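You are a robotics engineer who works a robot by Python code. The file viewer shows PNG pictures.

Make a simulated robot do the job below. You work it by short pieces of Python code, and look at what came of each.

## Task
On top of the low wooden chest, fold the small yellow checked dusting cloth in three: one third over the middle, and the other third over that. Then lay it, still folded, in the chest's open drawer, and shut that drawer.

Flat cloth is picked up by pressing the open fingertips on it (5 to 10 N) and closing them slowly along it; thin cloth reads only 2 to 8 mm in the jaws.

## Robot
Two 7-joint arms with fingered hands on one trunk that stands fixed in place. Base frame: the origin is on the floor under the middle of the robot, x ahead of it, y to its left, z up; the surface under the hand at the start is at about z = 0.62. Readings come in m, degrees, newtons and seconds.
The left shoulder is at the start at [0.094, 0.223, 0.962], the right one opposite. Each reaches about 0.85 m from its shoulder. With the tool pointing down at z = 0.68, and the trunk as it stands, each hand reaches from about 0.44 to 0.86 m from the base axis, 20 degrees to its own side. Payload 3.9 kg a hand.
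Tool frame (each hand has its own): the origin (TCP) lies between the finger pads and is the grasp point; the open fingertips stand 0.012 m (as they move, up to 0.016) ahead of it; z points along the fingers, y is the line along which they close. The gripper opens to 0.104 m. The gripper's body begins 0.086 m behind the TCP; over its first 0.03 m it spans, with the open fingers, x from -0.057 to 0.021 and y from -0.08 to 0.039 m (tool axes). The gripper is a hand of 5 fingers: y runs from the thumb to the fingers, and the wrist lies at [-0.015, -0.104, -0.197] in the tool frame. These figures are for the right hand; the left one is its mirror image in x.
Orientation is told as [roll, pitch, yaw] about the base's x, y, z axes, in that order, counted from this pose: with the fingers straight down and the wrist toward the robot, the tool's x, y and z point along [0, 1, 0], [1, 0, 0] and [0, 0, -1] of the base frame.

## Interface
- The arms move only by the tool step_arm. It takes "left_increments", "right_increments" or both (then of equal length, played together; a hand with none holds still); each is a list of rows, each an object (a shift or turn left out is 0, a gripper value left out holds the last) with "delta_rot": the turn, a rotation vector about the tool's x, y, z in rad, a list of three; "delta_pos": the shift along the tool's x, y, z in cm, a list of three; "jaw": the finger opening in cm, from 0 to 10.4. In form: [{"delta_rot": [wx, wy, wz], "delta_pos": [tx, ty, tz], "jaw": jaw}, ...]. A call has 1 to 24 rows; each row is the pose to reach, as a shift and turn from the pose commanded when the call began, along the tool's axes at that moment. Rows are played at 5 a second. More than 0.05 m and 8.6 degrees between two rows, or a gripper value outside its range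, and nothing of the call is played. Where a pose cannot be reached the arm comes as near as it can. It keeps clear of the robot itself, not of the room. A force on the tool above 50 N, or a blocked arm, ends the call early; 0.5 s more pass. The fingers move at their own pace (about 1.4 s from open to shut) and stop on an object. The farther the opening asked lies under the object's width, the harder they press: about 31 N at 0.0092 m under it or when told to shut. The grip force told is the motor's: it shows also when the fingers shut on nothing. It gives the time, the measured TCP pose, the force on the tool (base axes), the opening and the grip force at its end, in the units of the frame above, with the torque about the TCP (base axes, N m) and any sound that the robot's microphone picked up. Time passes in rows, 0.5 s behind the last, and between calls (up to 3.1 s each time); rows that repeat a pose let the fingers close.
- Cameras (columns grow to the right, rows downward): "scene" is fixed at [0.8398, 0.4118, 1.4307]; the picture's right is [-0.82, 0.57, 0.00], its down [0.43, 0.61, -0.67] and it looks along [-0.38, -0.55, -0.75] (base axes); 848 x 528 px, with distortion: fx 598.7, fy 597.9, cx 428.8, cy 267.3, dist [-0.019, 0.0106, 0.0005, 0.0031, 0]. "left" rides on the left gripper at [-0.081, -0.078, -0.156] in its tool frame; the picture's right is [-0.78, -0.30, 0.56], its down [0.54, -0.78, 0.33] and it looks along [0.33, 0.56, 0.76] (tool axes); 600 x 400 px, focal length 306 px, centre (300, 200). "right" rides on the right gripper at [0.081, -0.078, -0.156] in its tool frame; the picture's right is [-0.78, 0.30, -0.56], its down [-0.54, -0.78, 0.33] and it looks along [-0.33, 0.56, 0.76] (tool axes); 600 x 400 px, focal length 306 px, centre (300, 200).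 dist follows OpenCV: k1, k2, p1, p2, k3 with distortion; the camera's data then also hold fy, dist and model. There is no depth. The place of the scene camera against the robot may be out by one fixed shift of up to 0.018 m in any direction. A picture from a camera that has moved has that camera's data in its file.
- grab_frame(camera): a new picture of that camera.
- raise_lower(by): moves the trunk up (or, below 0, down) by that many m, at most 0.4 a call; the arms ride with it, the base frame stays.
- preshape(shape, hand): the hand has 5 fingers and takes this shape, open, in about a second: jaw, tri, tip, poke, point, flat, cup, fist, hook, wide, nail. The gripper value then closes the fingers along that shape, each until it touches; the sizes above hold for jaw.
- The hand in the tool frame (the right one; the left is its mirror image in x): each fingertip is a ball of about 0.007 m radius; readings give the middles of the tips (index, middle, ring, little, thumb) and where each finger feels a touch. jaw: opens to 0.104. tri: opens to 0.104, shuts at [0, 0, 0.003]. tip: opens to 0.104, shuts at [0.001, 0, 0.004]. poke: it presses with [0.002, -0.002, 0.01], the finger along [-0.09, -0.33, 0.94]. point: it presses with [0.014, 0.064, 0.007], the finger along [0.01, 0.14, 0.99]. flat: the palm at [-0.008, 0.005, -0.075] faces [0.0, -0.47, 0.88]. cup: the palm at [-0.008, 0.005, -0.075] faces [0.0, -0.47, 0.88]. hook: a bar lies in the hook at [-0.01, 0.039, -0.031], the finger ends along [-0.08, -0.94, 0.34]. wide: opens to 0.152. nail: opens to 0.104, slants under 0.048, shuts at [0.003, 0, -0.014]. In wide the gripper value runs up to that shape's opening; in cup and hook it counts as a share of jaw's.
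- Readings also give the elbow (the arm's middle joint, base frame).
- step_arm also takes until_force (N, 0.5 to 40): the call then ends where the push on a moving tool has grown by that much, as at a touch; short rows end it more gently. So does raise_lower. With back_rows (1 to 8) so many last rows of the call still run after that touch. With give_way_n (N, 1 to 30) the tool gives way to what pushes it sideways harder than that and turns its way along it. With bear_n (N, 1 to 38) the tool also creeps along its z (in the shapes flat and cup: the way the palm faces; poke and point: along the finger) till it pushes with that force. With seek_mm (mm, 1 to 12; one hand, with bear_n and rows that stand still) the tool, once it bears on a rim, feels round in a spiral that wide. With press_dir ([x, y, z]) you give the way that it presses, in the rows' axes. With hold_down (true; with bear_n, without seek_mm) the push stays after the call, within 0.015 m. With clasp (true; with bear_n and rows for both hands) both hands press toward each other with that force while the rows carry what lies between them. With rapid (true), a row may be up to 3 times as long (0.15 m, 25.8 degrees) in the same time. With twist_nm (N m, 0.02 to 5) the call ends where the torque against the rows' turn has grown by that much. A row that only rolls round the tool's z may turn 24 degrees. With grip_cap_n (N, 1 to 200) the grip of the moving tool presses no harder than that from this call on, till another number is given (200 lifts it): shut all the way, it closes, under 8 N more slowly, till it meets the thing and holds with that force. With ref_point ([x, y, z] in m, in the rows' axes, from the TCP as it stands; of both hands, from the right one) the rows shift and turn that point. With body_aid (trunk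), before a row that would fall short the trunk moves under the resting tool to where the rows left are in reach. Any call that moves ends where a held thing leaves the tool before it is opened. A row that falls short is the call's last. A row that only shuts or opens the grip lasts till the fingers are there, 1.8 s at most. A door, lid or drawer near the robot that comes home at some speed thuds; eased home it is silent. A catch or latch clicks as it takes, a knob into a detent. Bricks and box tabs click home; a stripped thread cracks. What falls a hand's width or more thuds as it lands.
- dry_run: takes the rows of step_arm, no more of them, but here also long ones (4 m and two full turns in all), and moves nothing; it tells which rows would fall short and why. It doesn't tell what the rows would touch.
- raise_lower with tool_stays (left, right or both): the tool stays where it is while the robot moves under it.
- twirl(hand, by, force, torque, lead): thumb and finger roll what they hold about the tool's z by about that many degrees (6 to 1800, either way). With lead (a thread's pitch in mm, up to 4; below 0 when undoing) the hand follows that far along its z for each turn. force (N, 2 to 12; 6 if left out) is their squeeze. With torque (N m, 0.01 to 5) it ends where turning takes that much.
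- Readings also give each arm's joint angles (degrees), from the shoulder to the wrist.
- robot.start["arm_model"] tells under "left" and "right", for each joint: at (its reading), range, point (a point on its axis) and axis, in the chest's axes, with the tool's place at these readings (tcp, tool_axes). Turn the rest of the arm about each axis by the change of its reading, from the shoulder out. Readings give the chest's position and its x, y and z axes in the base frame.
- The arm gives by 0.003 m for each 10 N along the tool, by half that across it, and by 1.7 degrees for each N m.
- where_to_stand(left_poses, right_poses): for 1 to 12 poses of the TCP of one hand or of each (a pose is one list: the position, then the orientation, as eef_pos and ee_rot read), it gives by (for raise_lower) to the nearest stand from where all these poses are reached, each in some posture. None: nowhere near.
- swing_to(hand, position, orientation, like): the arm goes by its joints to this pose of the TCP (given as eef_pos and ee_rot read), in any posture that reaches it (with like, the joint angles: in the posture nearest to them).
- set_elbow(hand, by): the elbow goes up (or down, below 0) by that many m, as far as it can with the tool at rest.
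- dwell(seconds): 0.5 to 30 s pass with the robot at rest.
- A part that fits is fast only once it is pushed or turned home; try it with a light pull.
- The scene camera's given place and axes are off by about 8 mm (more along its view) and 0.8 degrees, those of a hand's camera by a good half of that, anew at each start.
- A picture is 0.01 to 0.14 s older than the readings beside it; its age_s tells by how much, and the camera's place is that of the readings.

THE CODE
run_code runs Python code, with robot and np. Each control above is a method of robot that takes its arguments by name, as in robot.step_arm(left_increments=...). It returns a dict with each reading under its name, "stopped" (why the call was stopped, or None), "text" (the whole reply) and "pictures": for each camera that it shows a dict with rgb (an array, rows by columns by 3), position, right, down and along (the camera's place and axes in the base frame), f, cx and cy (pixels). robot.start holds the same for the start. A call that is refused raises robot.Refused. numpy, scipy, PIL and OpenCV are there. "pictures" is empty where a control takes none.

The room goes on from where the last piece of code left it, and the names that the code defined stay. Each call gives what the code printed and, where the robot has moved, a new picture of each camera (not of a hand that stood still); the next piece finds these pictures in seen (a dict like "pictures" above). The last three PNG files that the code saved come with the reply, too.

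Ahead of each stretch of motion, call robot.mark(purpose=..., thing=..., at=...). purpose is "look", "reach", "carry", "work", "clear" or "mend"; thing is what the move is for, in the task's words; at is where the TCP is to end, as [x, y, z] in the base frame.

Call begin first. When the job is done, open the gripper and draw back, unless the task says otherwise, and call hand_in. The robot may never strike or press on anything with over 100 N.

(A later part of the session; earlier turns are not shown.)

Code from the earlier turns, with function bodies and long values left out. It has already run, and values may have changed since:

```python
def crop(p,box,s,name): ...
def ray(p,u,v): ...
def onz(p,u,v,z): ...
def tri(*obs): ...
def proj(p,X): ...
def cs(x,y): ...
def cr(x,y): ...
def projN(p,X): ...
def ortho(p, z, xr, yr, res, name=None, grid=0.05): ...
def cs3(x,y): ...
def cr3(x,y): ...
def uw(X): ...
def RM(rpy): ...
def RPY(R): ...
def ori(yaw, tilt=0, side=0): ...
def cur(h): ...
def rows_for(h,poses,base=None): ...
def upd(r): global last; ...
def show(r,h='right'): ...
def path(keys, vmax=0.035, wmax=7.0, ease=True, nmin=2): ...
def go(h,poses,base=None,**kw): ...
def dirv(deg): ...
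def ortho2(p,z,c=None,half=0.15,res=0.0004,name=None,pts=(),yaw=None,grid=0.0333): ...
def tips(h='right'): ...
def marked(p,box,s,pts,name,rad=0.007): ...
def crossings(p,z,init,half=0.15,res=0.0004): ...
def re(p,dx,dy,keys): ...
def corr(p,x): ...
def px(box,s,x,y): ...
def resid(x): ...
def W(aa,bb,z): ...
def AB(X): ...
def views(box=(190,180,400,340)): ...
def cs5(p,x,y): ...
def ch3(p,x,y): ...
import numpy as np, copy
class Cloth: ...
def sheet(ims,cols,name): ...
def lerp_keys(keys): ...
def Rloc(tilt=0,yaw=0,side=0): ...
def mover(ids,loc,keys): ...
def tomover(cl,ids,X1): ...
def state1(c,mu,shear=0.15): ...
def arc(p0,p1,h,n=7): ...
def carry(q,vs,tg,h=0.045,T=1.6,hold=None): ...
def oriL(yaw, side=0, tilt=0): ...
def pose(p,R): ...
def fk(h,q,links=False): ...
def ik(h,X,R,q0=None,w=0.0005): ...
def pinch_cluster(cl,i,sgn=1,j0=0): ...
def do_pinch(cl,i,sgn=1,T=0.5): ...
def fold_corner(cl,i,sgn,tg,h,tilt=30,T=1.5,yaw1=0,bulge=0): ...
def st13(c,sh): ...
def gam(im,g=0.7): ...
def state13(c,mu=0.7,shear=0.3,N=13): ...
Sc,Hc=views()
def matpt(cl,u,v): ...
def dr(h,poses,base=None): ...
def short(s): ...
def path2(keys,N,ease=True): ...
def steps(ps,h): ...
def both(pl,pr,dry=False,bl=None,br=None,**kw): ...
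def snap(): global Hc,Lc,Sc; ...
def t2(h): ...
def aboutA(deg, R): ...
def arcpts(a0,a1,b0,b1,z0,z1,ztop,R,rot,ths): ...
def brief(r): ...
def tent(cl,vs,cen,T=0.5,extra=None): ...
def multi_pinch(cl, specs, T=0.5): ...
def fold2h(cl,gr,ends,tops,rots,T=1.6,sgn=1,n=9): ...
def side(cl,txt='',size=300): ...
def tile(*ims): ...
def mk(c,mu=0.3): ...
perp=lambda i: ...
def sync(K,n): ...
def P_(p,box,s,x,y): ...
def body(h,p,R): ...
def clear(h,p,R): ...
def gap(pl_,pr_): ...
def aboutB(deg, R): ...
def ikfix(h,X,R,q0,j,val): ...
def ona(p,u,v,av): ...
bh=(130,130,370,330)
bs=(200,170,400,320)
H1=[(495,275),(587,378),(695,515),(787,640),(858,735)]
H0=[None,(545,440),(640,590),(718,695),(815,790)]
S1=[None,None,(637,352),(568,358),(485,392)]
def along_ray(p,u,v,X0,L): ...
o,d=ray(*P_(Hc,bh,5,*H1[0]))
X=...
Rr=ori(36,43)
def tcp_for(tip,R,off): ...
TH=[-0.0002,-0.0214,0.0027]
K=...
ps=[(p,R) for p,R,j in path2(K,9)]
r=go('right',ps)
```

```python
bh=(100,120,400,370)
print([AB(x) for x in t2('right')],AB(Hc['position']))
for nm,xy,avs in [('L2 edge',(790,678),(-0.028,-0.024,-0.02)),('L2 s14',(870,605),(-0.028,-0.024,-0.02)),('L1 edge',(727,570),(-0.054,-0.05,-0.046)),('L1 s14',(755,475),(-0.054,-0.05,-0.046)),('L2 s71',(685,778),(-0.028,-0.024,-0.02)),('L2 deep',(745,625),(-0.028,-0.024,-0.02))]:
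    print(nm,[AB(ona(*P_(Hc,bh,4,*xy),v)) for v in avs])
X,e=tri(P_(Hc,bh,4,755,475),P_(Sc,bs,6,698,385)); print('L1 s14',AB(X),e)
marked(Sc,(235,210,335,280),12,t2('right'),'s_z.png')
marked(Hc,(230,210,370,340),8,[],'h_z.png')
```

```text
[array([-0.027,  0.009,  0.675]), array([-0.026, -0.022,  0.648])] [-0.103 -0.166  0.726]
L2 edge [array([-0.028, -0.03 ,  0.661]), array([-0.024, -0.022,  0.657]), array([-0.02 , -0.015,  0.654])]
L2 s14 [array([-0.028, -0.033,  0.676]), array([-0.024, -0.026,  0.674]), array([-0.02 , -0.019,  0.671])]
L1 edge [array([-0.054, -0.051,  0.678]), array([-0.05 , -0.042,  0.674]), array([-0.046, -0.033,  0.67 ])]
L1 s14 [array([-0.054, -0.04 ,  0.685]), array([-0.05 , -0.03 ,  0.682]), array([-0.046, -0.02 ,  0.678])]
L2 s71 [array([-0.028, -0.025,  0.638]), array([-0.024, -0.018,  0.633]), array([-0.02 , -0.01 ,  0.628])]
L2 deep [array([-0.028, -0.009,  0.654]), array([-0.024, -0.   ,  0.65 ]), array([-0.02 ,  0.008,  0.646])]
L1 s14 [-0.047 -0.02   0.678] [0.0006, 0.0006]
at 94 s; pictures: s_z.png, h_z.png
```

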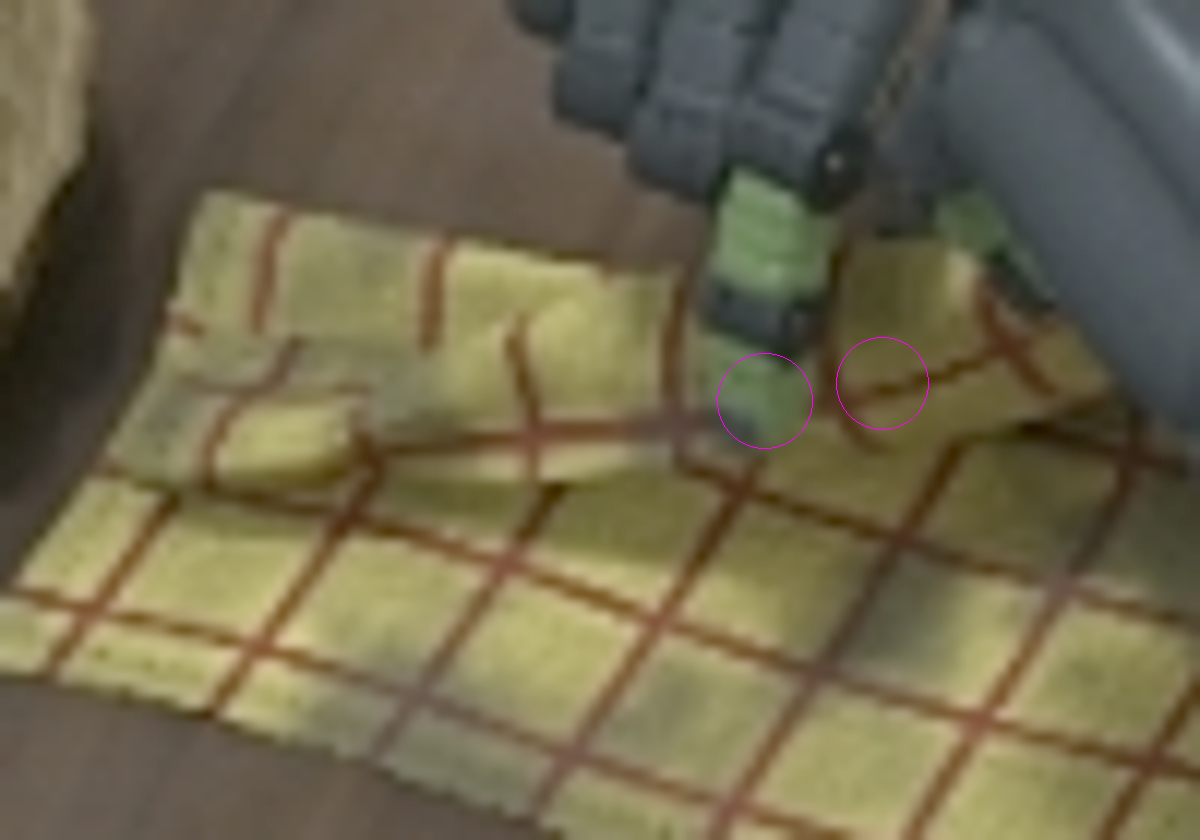

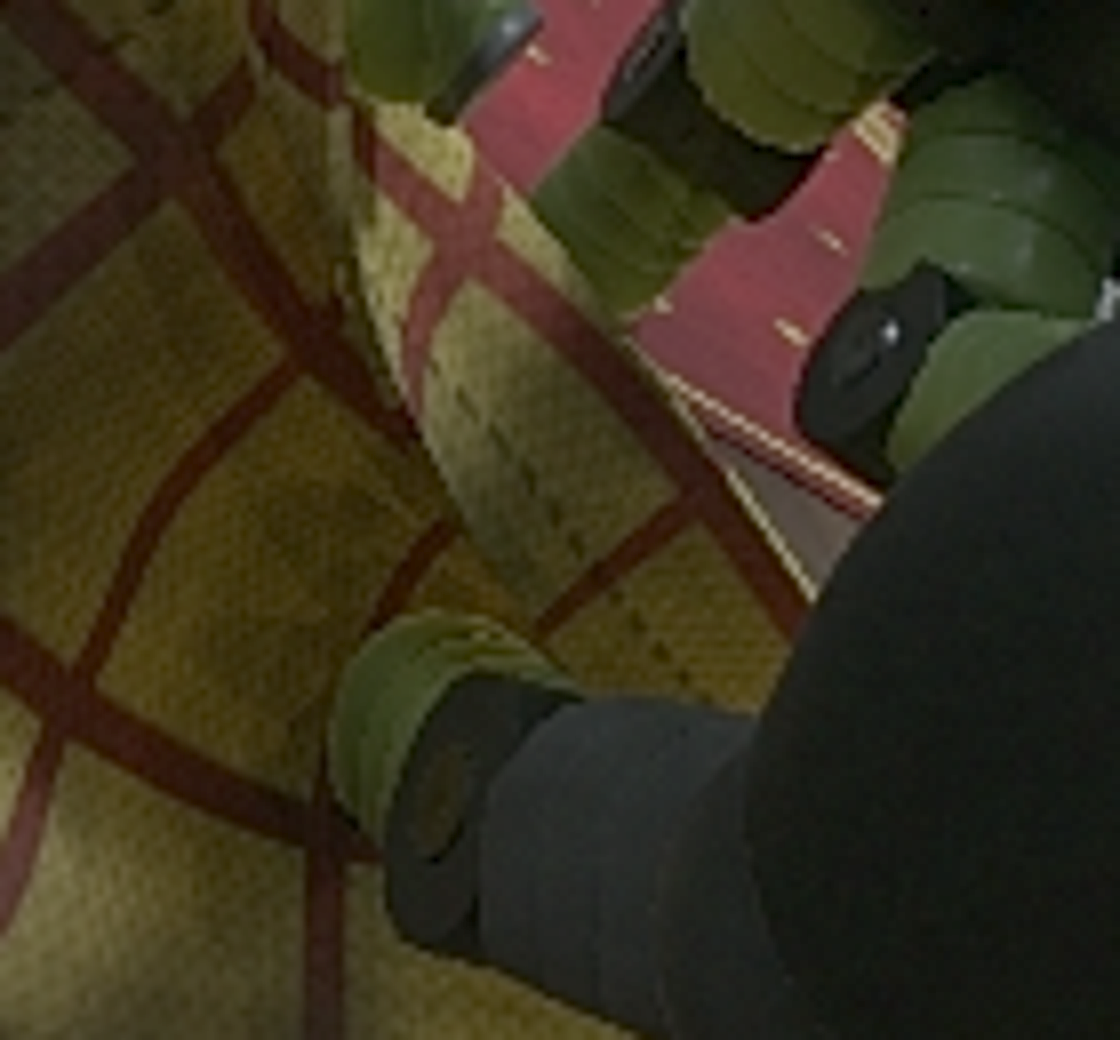

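```python
pL,RL=cur('left'); pR,RR=cur('right')
Rr=ori(36,49)
KL=[(pL,RL,0),(W(-0.070,-0.031,0.702),RL,0),(W(-0.070,-0.036,0.704),RL,0)]
KR=[(pR,RR,2.6),(tcp_for(W(-0.027,-0.018,0.645),ori(36,46),TH),ori(36,46),2.6),(tcp_for(W(-0.027,-0.007,0.645),Rr,TH),Rr,2.6)]
pl=sync(KL,3); pr=sync(KR,3)
print(both(pl,pr,dry=True)[:100],[gap(x,y) for x,y in zip(pl,pr)],clear('right',*pr[-1]))
robot.mark(purpose='mend',thing='doubled hem of the yellow checked dusting cloth',at=pr[-1][0].tolist())
r=both(pl,pr); brief(r)
snap()
marked(Sc,(200,170,400,320),6,t2('left')+t2('right'),'s_z.png')
marked(Hc,(100,120,400,370),4,t2('left')+t2('right'),'h_z.png')
marked(Lc,(240,170,420,400),5,t2('left')+t2('right'),'l_z.png')
```

```text
every row is in reach
left fingertips at the last pose, as now bent (base frame): [[0.551, -0.331, 0 [(0.017, 'mid pip', 'idx mcp'), (0.015, 'idx dip', 'idx mcp'), (0.013, 'idx dip', 'idx mcp'), (0.012, 'idx dip', 'idx mcp'), (0.011, 'idx dip', 'idx mcp'), (0.012, 'idx dip', 'idx mcp')] [(0.027, 'top th ip'), (0.03, 'top th mcp')]
t 95.2 None []
  left [-0.07  -0.036  0.703] [17.2, -41.0, -101.6] F [0.3, -0.2, -0.1] w 0.0068 4.2 None [79.0, -12.4, -75.5, 47.6, 133.2, -30.3, -94.2]
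  right [-0.026  0.005  0.663] [0.0, -49.2, 36.0] F [0.1, 0.8, 0.5] w 0.0255 0.1 None [24.9, 30.7, 12.3, 84.1, 106.1, -51.2, -75.9]
at 95 s; pictures: scene, right, left, s_z.png, h_z.png, l_z.png
```

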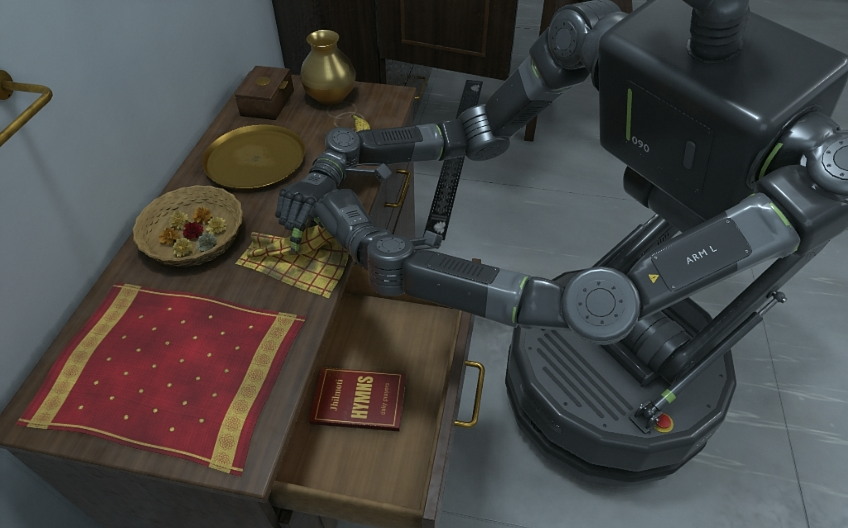

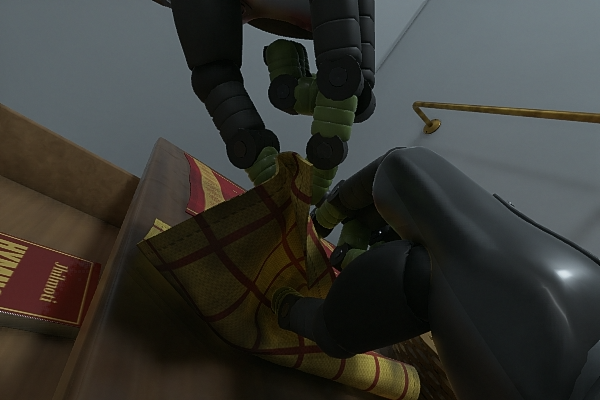

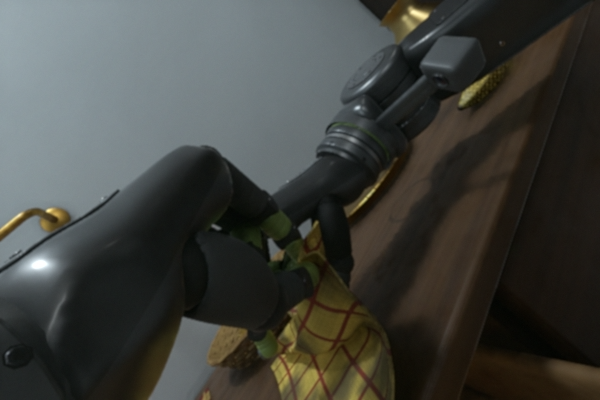

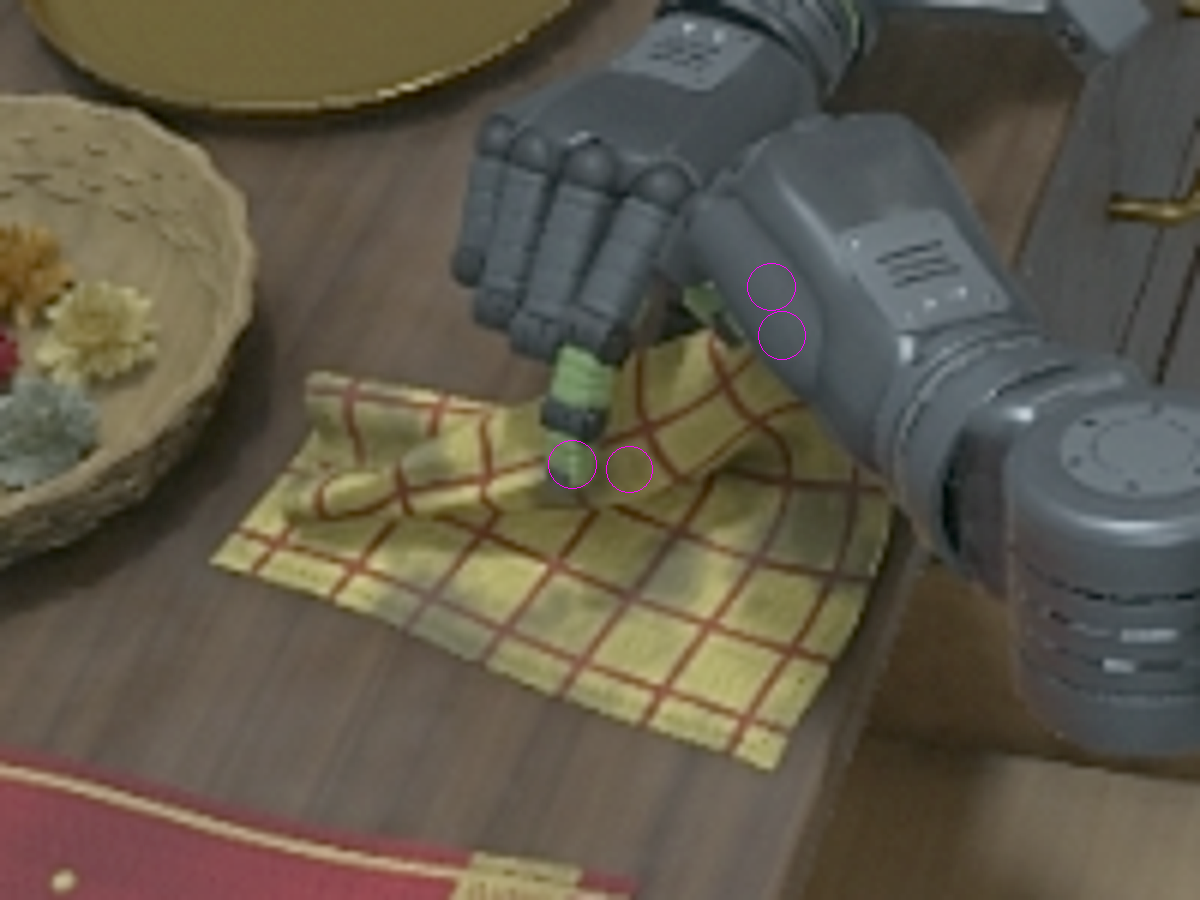

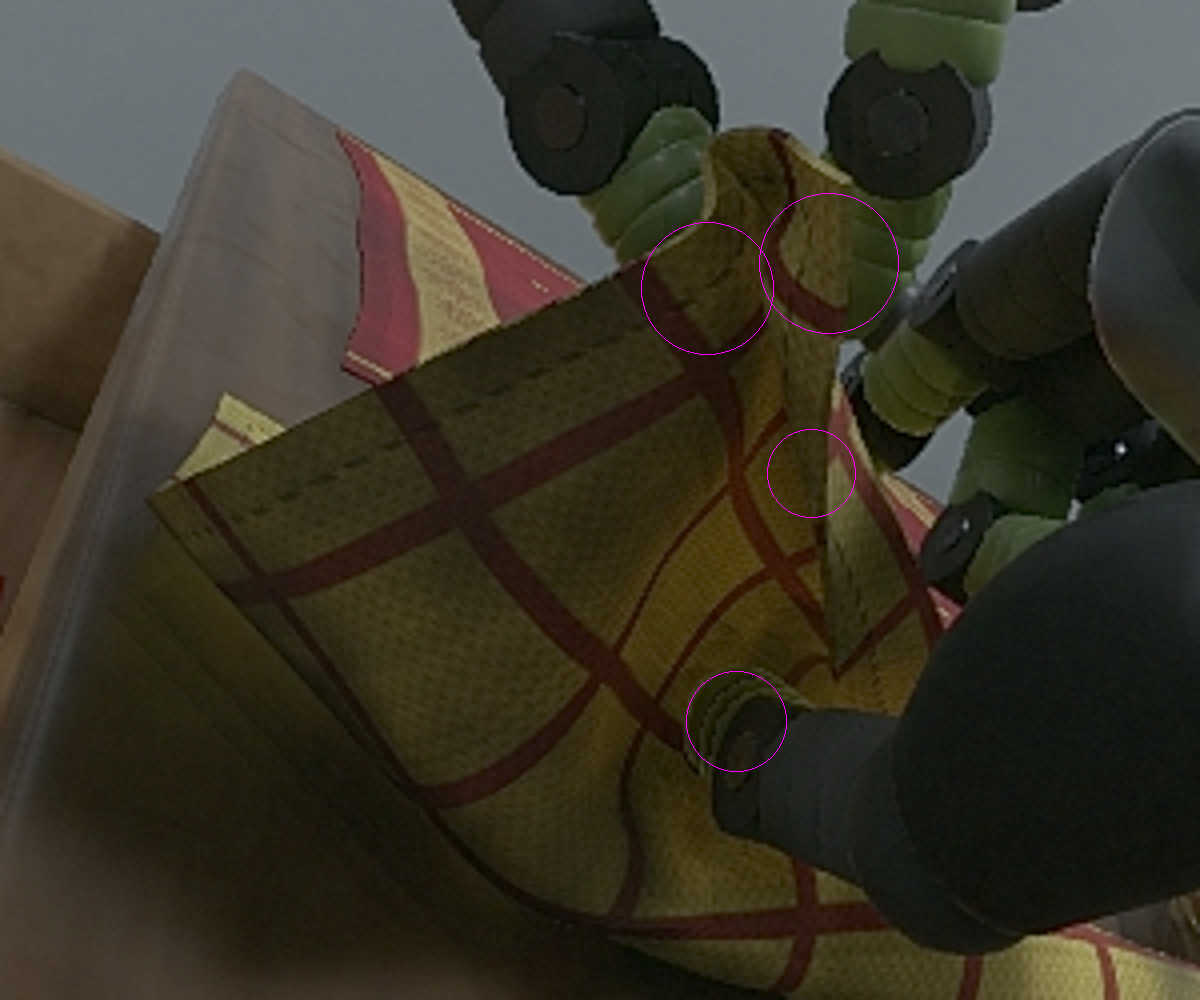

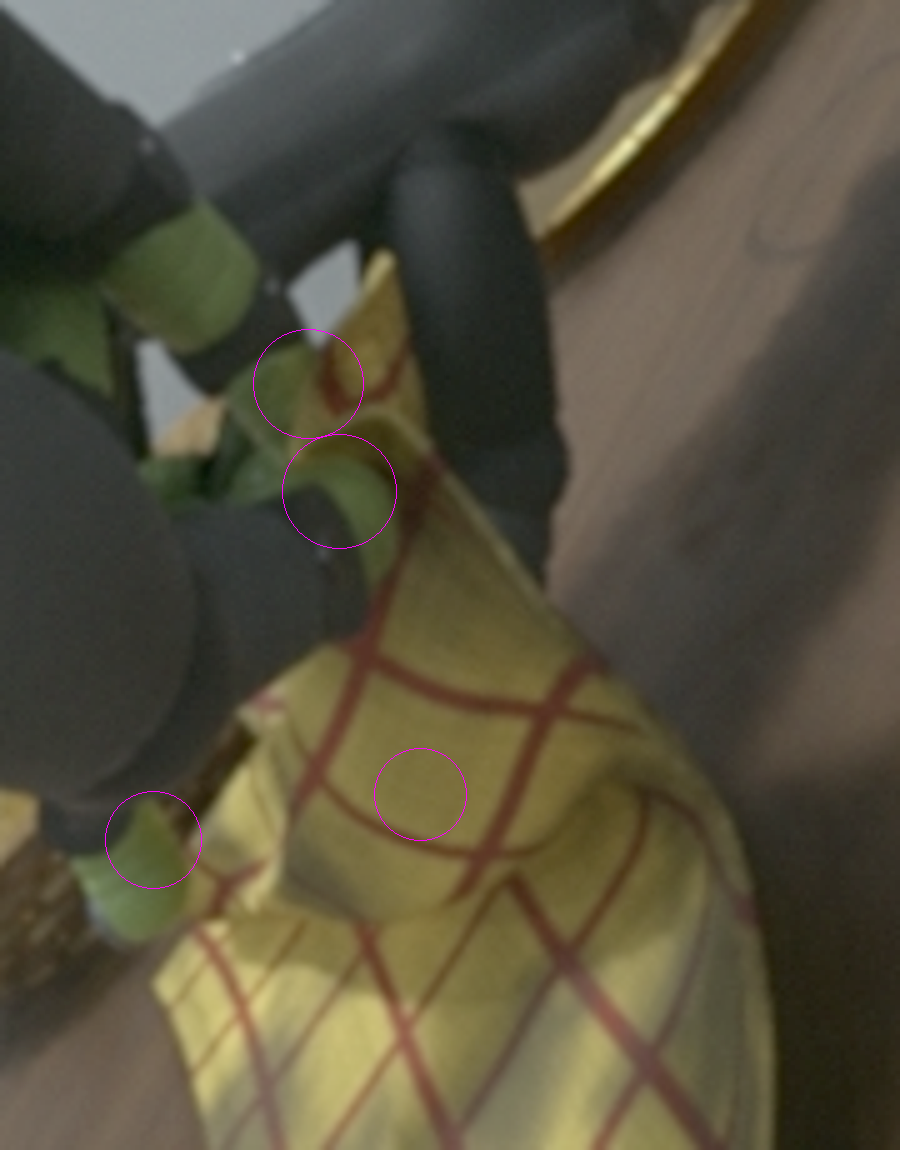

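```python
print([AB(x) for x in t2('right')],AB(Hc['position']))
for nm,xy,avs in [('L2 edge',(837,675),(-0.036,-0.032,-0.028,-0.024)),('L2 s14',(922,600),(-0.036,-0.032,-0.028,-0.024)),('L1 s14',(842,455),(-0.058,-0.054,-0.05)),('L2 s43',(780,572),(-0.036,-0.032,-0.028,-0.024)),('L2 s71',(655,715),(-0.04,-0.036,-0.032,-0.028))]:
    print(nm,[AB(ona(*P_(Hc,bh,4,*xy),v)) for v in avs])
for nm,h,s in [('L1 s14',(842,455),(712,342)),('L2 s14',(922,600),(640,360)),('L2 s43',(780,572),(648,435)),('L1 s43',(738,478),(722,385)),('L2 s71',(655,715),(675,482)),('L1 s71',(608,665),(752,420))]:
    X,e=tri(P_(Hc,bh,4,*h),P_(Sc,bs,6,*s)); print(nm,AB(X),e)
marked(Sc,(230,210,350,305),10,t2('right'),'s_z.png')
marked(Hc,(230,210,370,340),8,[],'h_z.png')
```

```text
[array([-0.027,  0.02 ,  0.676]), array([-0.026, -0.007,  0.645])] [-0.102 -0.159  0.708]
L2 edge [array([-0.036, -0.041,  0.669]), array([-0.032, -0.033,  0.667]), array([-0.028, -0.026,  0.665]), array([-0.024, -0.019,  0.662])]
L2 s14 [array([-0.036, -0.046,  0.682]), array([-0.032, -0.039,  0.681]), array([-0.028, -0.032,  0.679]), array([-0.024, -0.025,  0.678])]
L1 s14 [array([-0.058, -0.057,  0.692]), array([-0.054, -0.047,  0.691]), array([-0.05 , -0.038,  0.69 ])]
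L2 s43 [array([-0.036, -0.012,  0.668]), array([-0.032, -0.003,  0.666]), array([-0.028,  0.006,  0.663]), array([-0.024,  0.015,  0.661])]
L2 s71 [array([-0.04 , -0.016,  0.644]), array([-0.036, -0.007,  0.64 ]), array([-0.032,  0.002,  0.636]), array([-0.028,  0.011,  0.632])]
L1 s14 [-0.047 -0.03   0.688] [0.001, 0.001]
L2 s14 [-0.025 -0.025  0.677] [0.0009, 0.0009]
L2 s43 [-0.035 -0.007  0.666] [0.0013, 0.0013]
L1 s43 [-0.053 -0.023  0.678] [0.0007, 0.0007]
L2 s71 [-0.038 -0.011  0.642] [0.0006, 0.0006]
L1 s71 [-0.055 -0.032  0.654] [0.0002, 0.0002]
at 95 s; pictures: s_z.png, h_z.png
```

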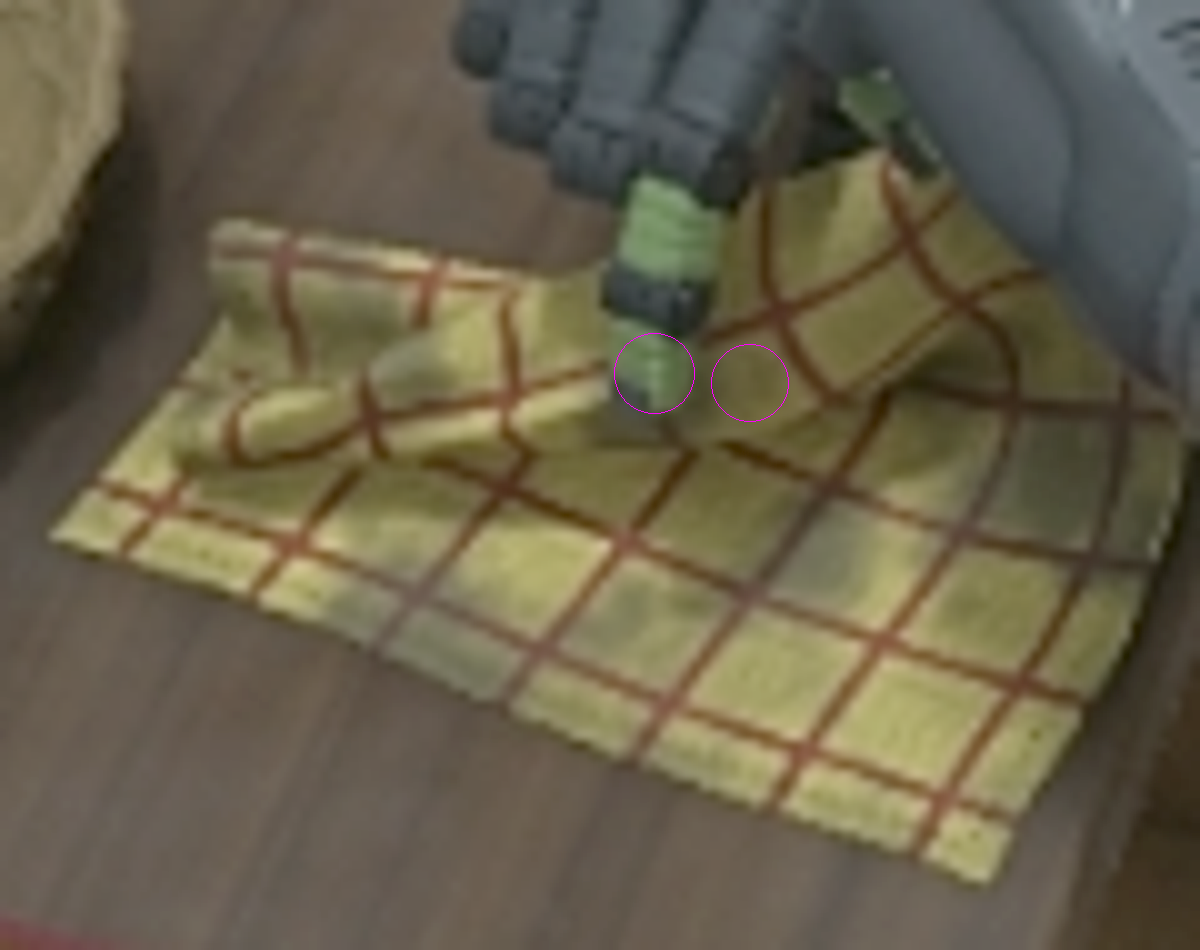

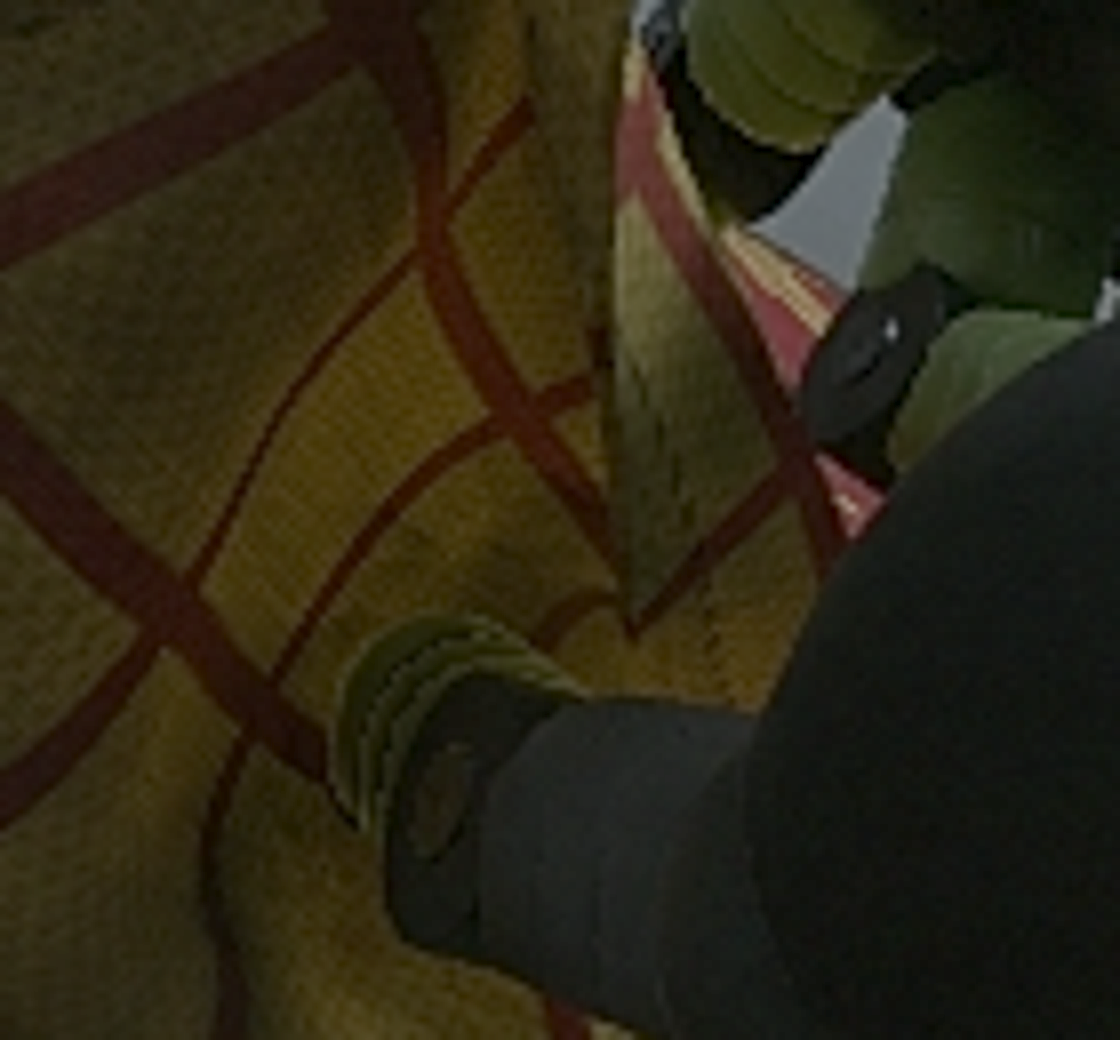

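```python
def THo(j): return np.array([0,-(0.0084+j/200),0.0025])
pL,RL=cur('left'); pR,RR=cur('right')
Rr=ori(38,49)
KL=[(pL,RL),(W(-0.070,-0.036,0.701),RL),(W(-0.071,-0.035,0.696),RL),(W(-0.072,-0.034,0.691),RL)]
js=[2.6,2.2,1.8,1.4]
KR=[(pR,RR)]+[(tcp_for(W(*q),Rr,THo(j)),Rr) for q,j in zip([(-0.019,-0.008,0.657),(-0.001,-0.003,0.660),(0.019,0.003,0.659)],js[1:])]
pl=sync(KL,3); pr=sync(KR,3)
jj=[2.6,2.2,2.2,2.2,1.8,1.8,1.8,1.4,1.4]
pr=[(p,R,j) for (p,R),j in zip(pr,jj)]
print(both(pl,pr,dry=True)[:30],[gap(x,y)[0] for x,y in zip(pl,pr)],clear('right',*pr[-1][:2]))
robot.mark(purpose='mend',thing='doubled hem of the yellow checked dusting cloth',at=pr[-1][0].tolist())
r=both(pl,pr); brief(r)
snap()
marked(Sc,(200,170,400,320),6,t2('left')+t2('right'),'s_z.png')
marked(Hc,(100,120,400,370),4,t2('left')+t2('right'),'h_z.png')
marked(Lc,(240,170,420,400),5,t2('left')+t2('right'),'l_z.png')
```

```text
every row is in reach
left fin [0.017, 0.019, 0.022, 0.026, 0.032, 0.038, 0.044, 0.051, 0.057] [(0.037, 'top th ip'), (0.039, 'top th mcp')]
t 97.4 None []
  left [-0.073 -0.034  0.692] [17.1, -41.0, -101.6] F [-0.2, 0.3, 0.0] w 0.0068 4.2 None [77.4, -12.5, -74.5, 46.7, 132.8, -31.1, -96.1]
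  right [0.017 0.012 0.672] [0.4, -49.2, 37.9] F [0.5, 0.3, 0.7] w 0.0132 0.0 None [34.7, 33.0, 11.1, 71.2, 108.4, -58.4, -79.7]
at 97 s; pictures: scene, right, left, s_z.png, h_z.png, l_z.png
```

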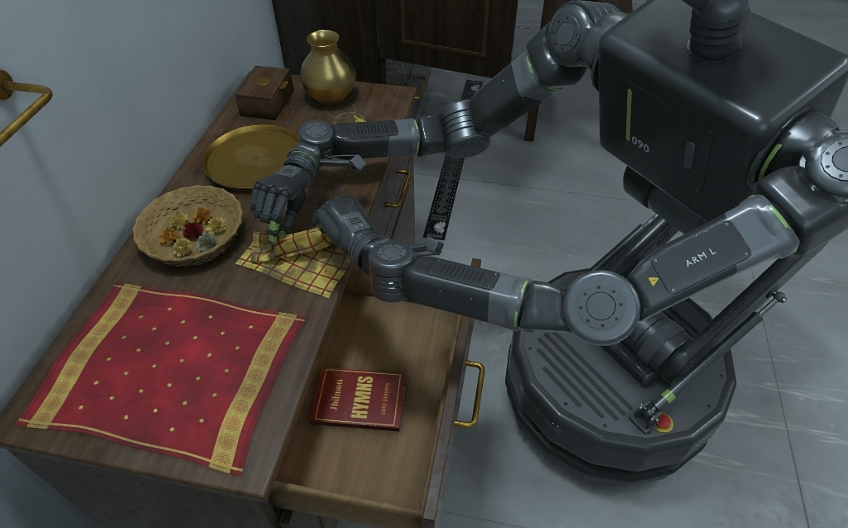

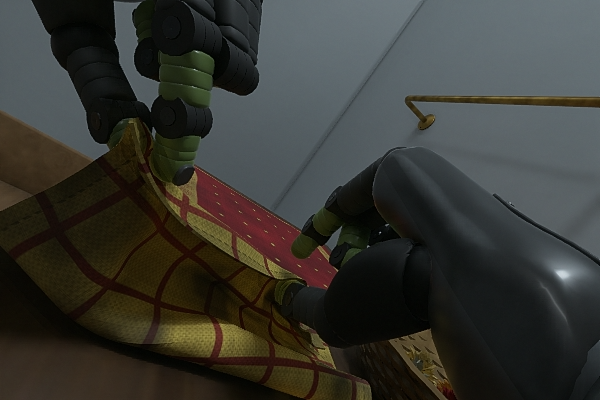

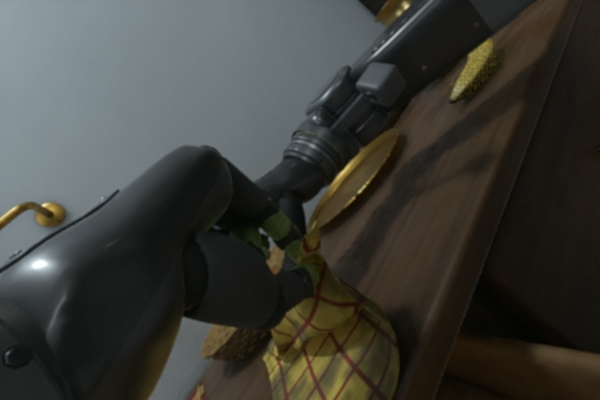

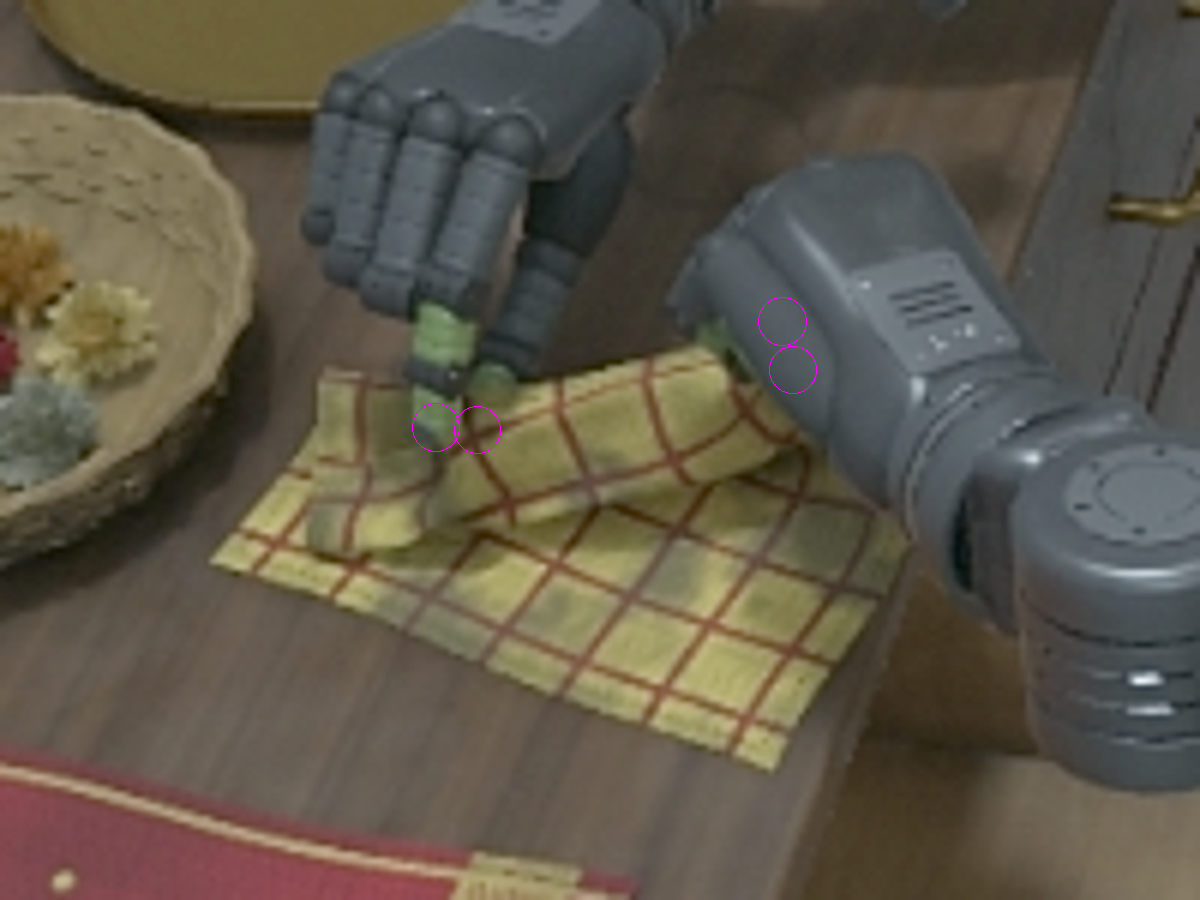

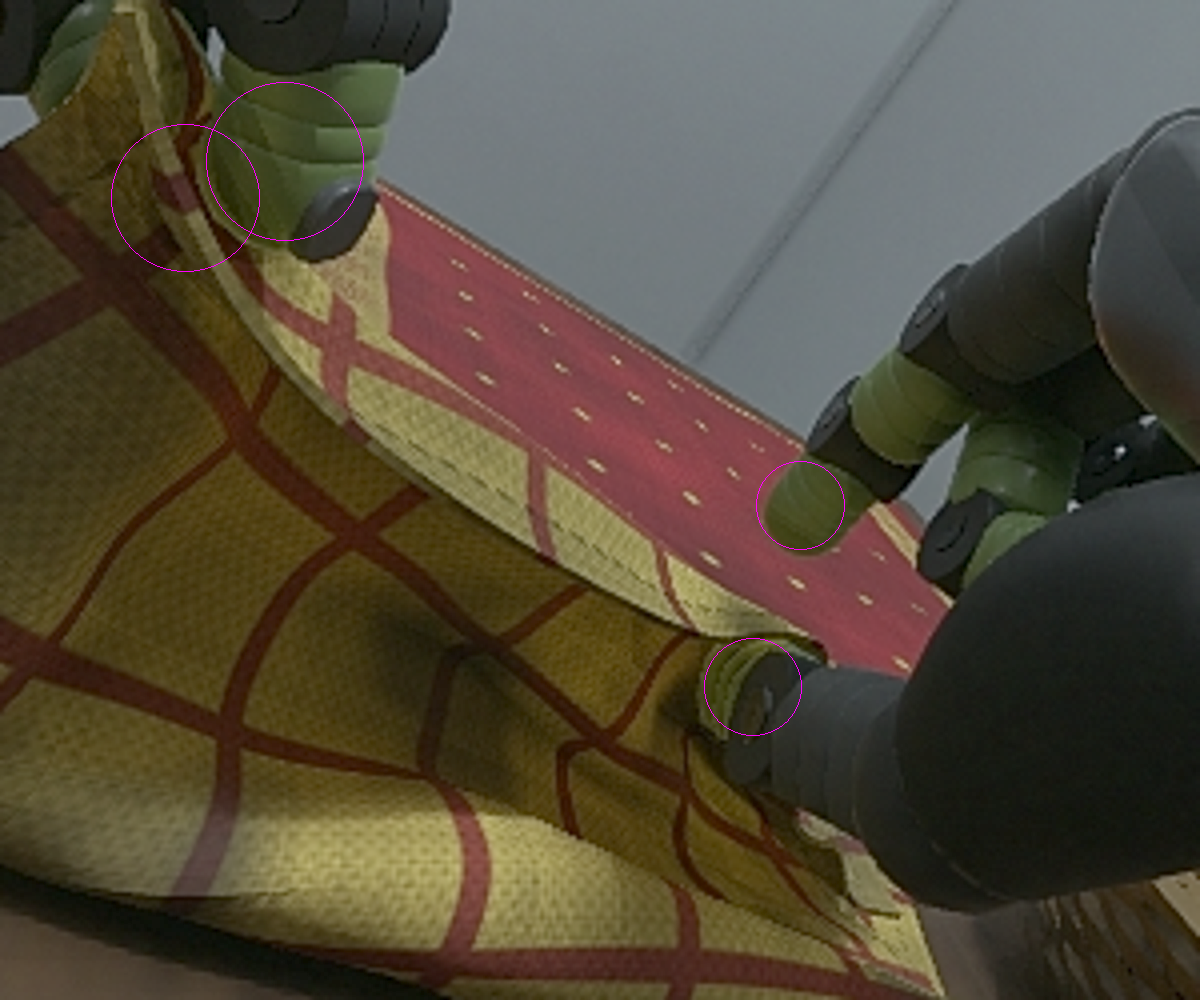

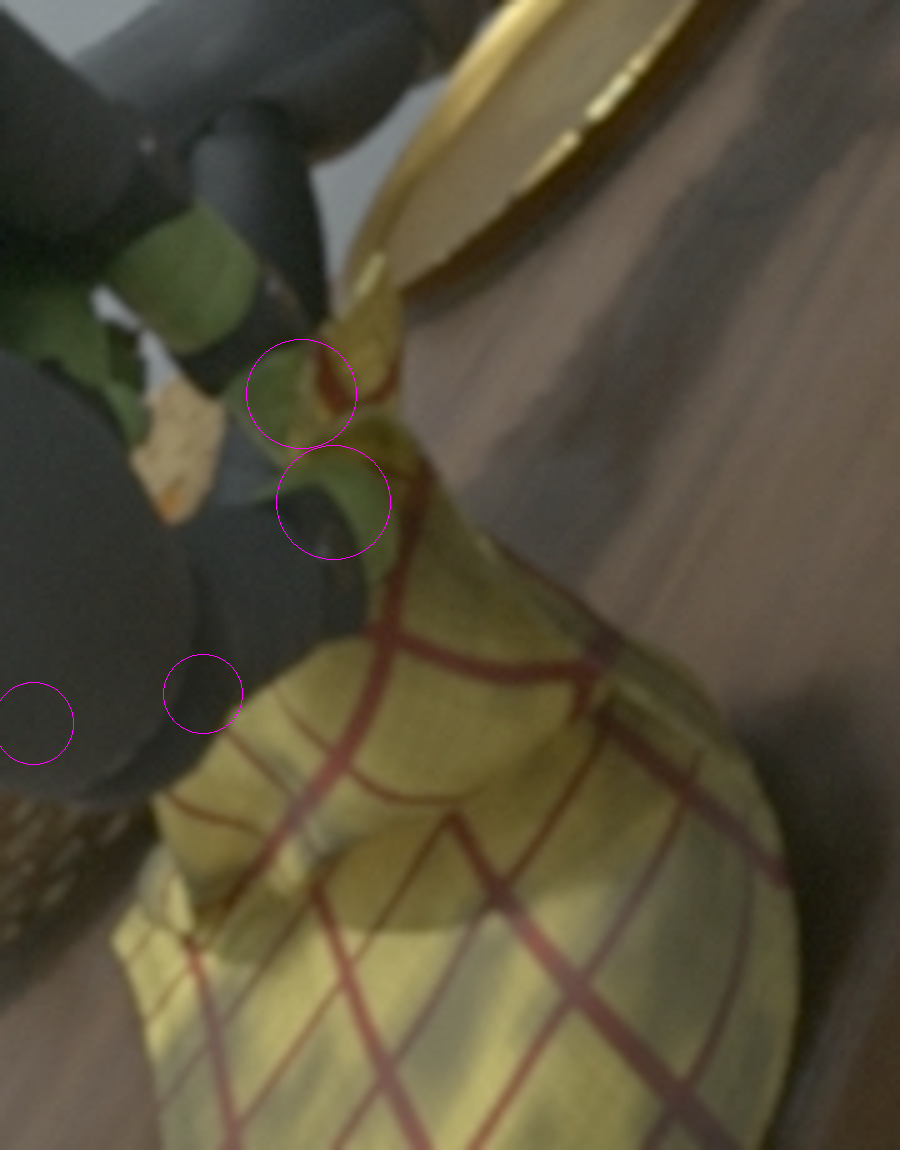

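```python
print([AB(x) for x in t2('right')],AB(Hc['position']))
for nm,h,s in [('L2 s43',(358,530),(675,465)),('L3 s43',(490,648),(588,487)),('L4 s43',(603,742),(508,503)),('L2 s14',(535,455),(647,378)),('L3 s14',(660,550),(560,402)),('L5 s43',(688,790),(425,532)),('L6 s43',(775,845),(345,552))]:
    X,e=tri(P_(Hc,bh,4,*h),P_(Sc,bs,6,*s)); print(nm,AB(X),e)
marked(Sc,(230,215,310,285),14,t2('right'),'s_z.png')
marked(Hc,(250,250,370,385),8,[],'h_z.png')
```

```text
[array([0.016, 0.025, 0.68 ]), array([0.018, 0.004, 0.658])] [-0.053 -0.155  0.717]
L2 s43 [-0.042 -0.008  0.654] [0.0005, 0.0005]
L3 s43 [-0.017  0.003  0.644] [0.0001, 0.0001]
L4 s43 [0.007 0.011 0.636] [0.0003, 0.0003]
L2 s14 [-0.031 -0.018  0.677] [0.0001, 0.0001]
L3 s14 [-0.008 -0.005  0.671] [0.0001, 0.0001]
L5 s43 [0.03  0.026 0.629] [0.0002, 0.0002]
L6 s43 [0.054 0.036 0.622] [0.0006, 0.0006]
at 97 s; pictures: s_z.png, h_z.png
```

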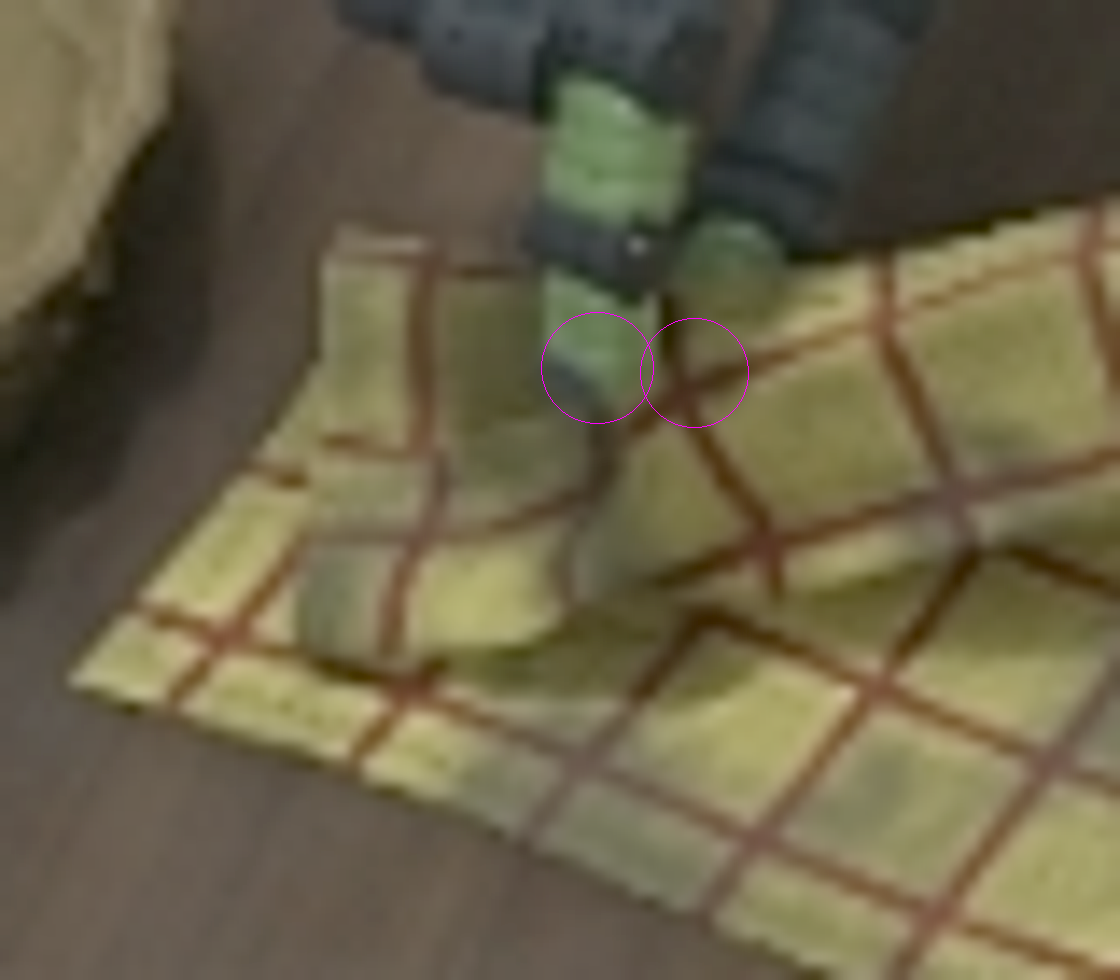

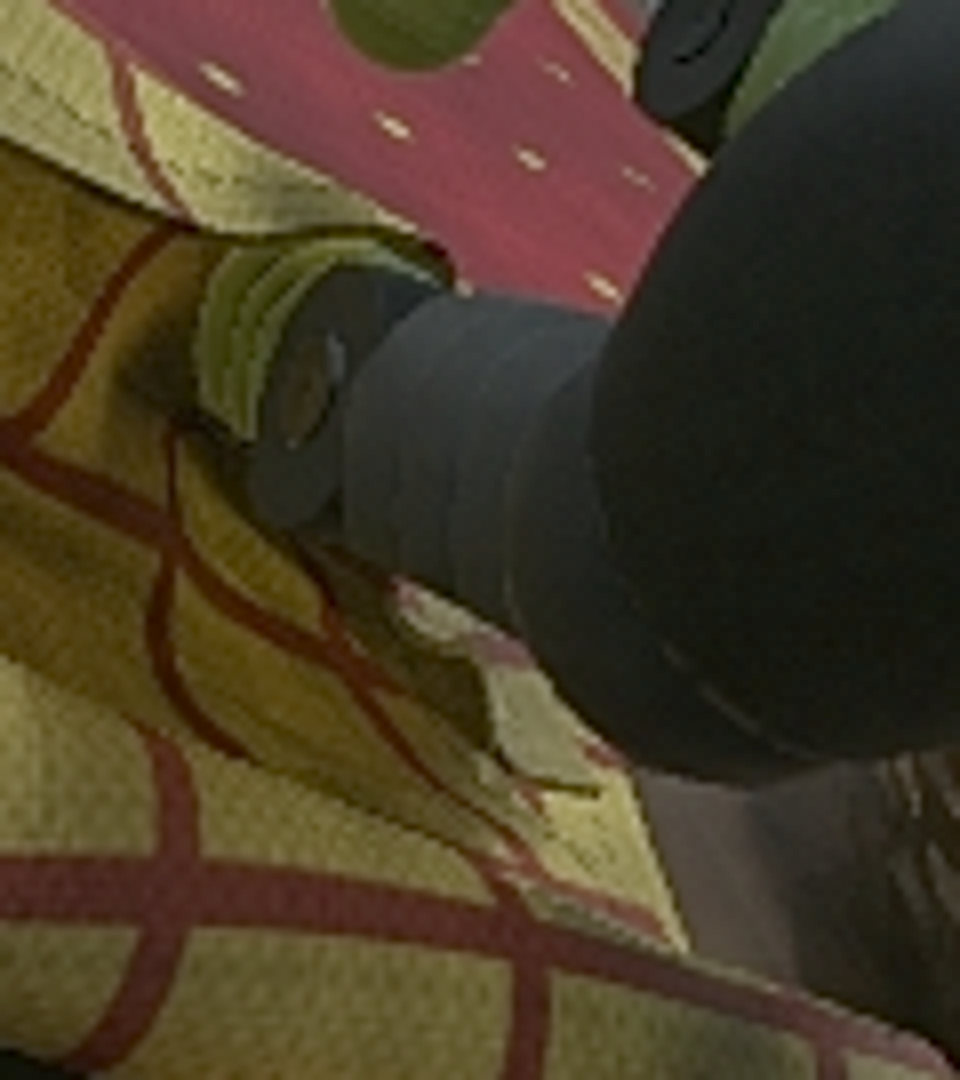

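```python
pR,RR=cur('right')
Rr=ori(42,47)
KR=[(pR,RR)]+[(tcp_for(W(*q),R_,THo(j)),R_) for q,j,R_ in [((0.034,0.015,0.654),1.4,ori(40,48)),((0.050,0.026,0.650),1.4,Rr)]]
pr=sync(KR,3)
print(dr('right',pr),[clear('right',*x) for x in pr[-2:]])
robot.mark(purpose='mend',thing='doubled hem of the yellow checked dusting cloth',at=pr[-1][0].tolist())
r=go('right',pr); brief(r)
snap()
marked(Sc,(220,190,360,305),8,t2('left')+t2('right'),'s_z.png')
marked(Hc,(100,120,400,400),4,t2('left')+t2('right'),'h_z.png')
```

```text
every row is in reach |  [[(0.03, 'top th ip'), (0.033, 'top th mcp')], [(0.029, 'top th ip'), (0.031, 'basket ring dip')]]
t 99.0 None []
  left [-0.072 -0.035  0.692] [17.0, -41.0, -101.6] F [-0.6, -0.6, 0.3] w 0.0068 4.5 None [77.4, -12.5, -74.6, 46.8, 132.8, -31.0, -96.0]
  right [0.049 0.034 0.662] [-0.1, -46.8, 41.9] F [0.0, -0.8, 0.2] w 0.0132 0.1 None [48.3, 33.4, 6.2, 52.8, 107.2, -65.9, -86.5]
at 99 s; pictures: scene, right, s_z.png, h_z.png
```

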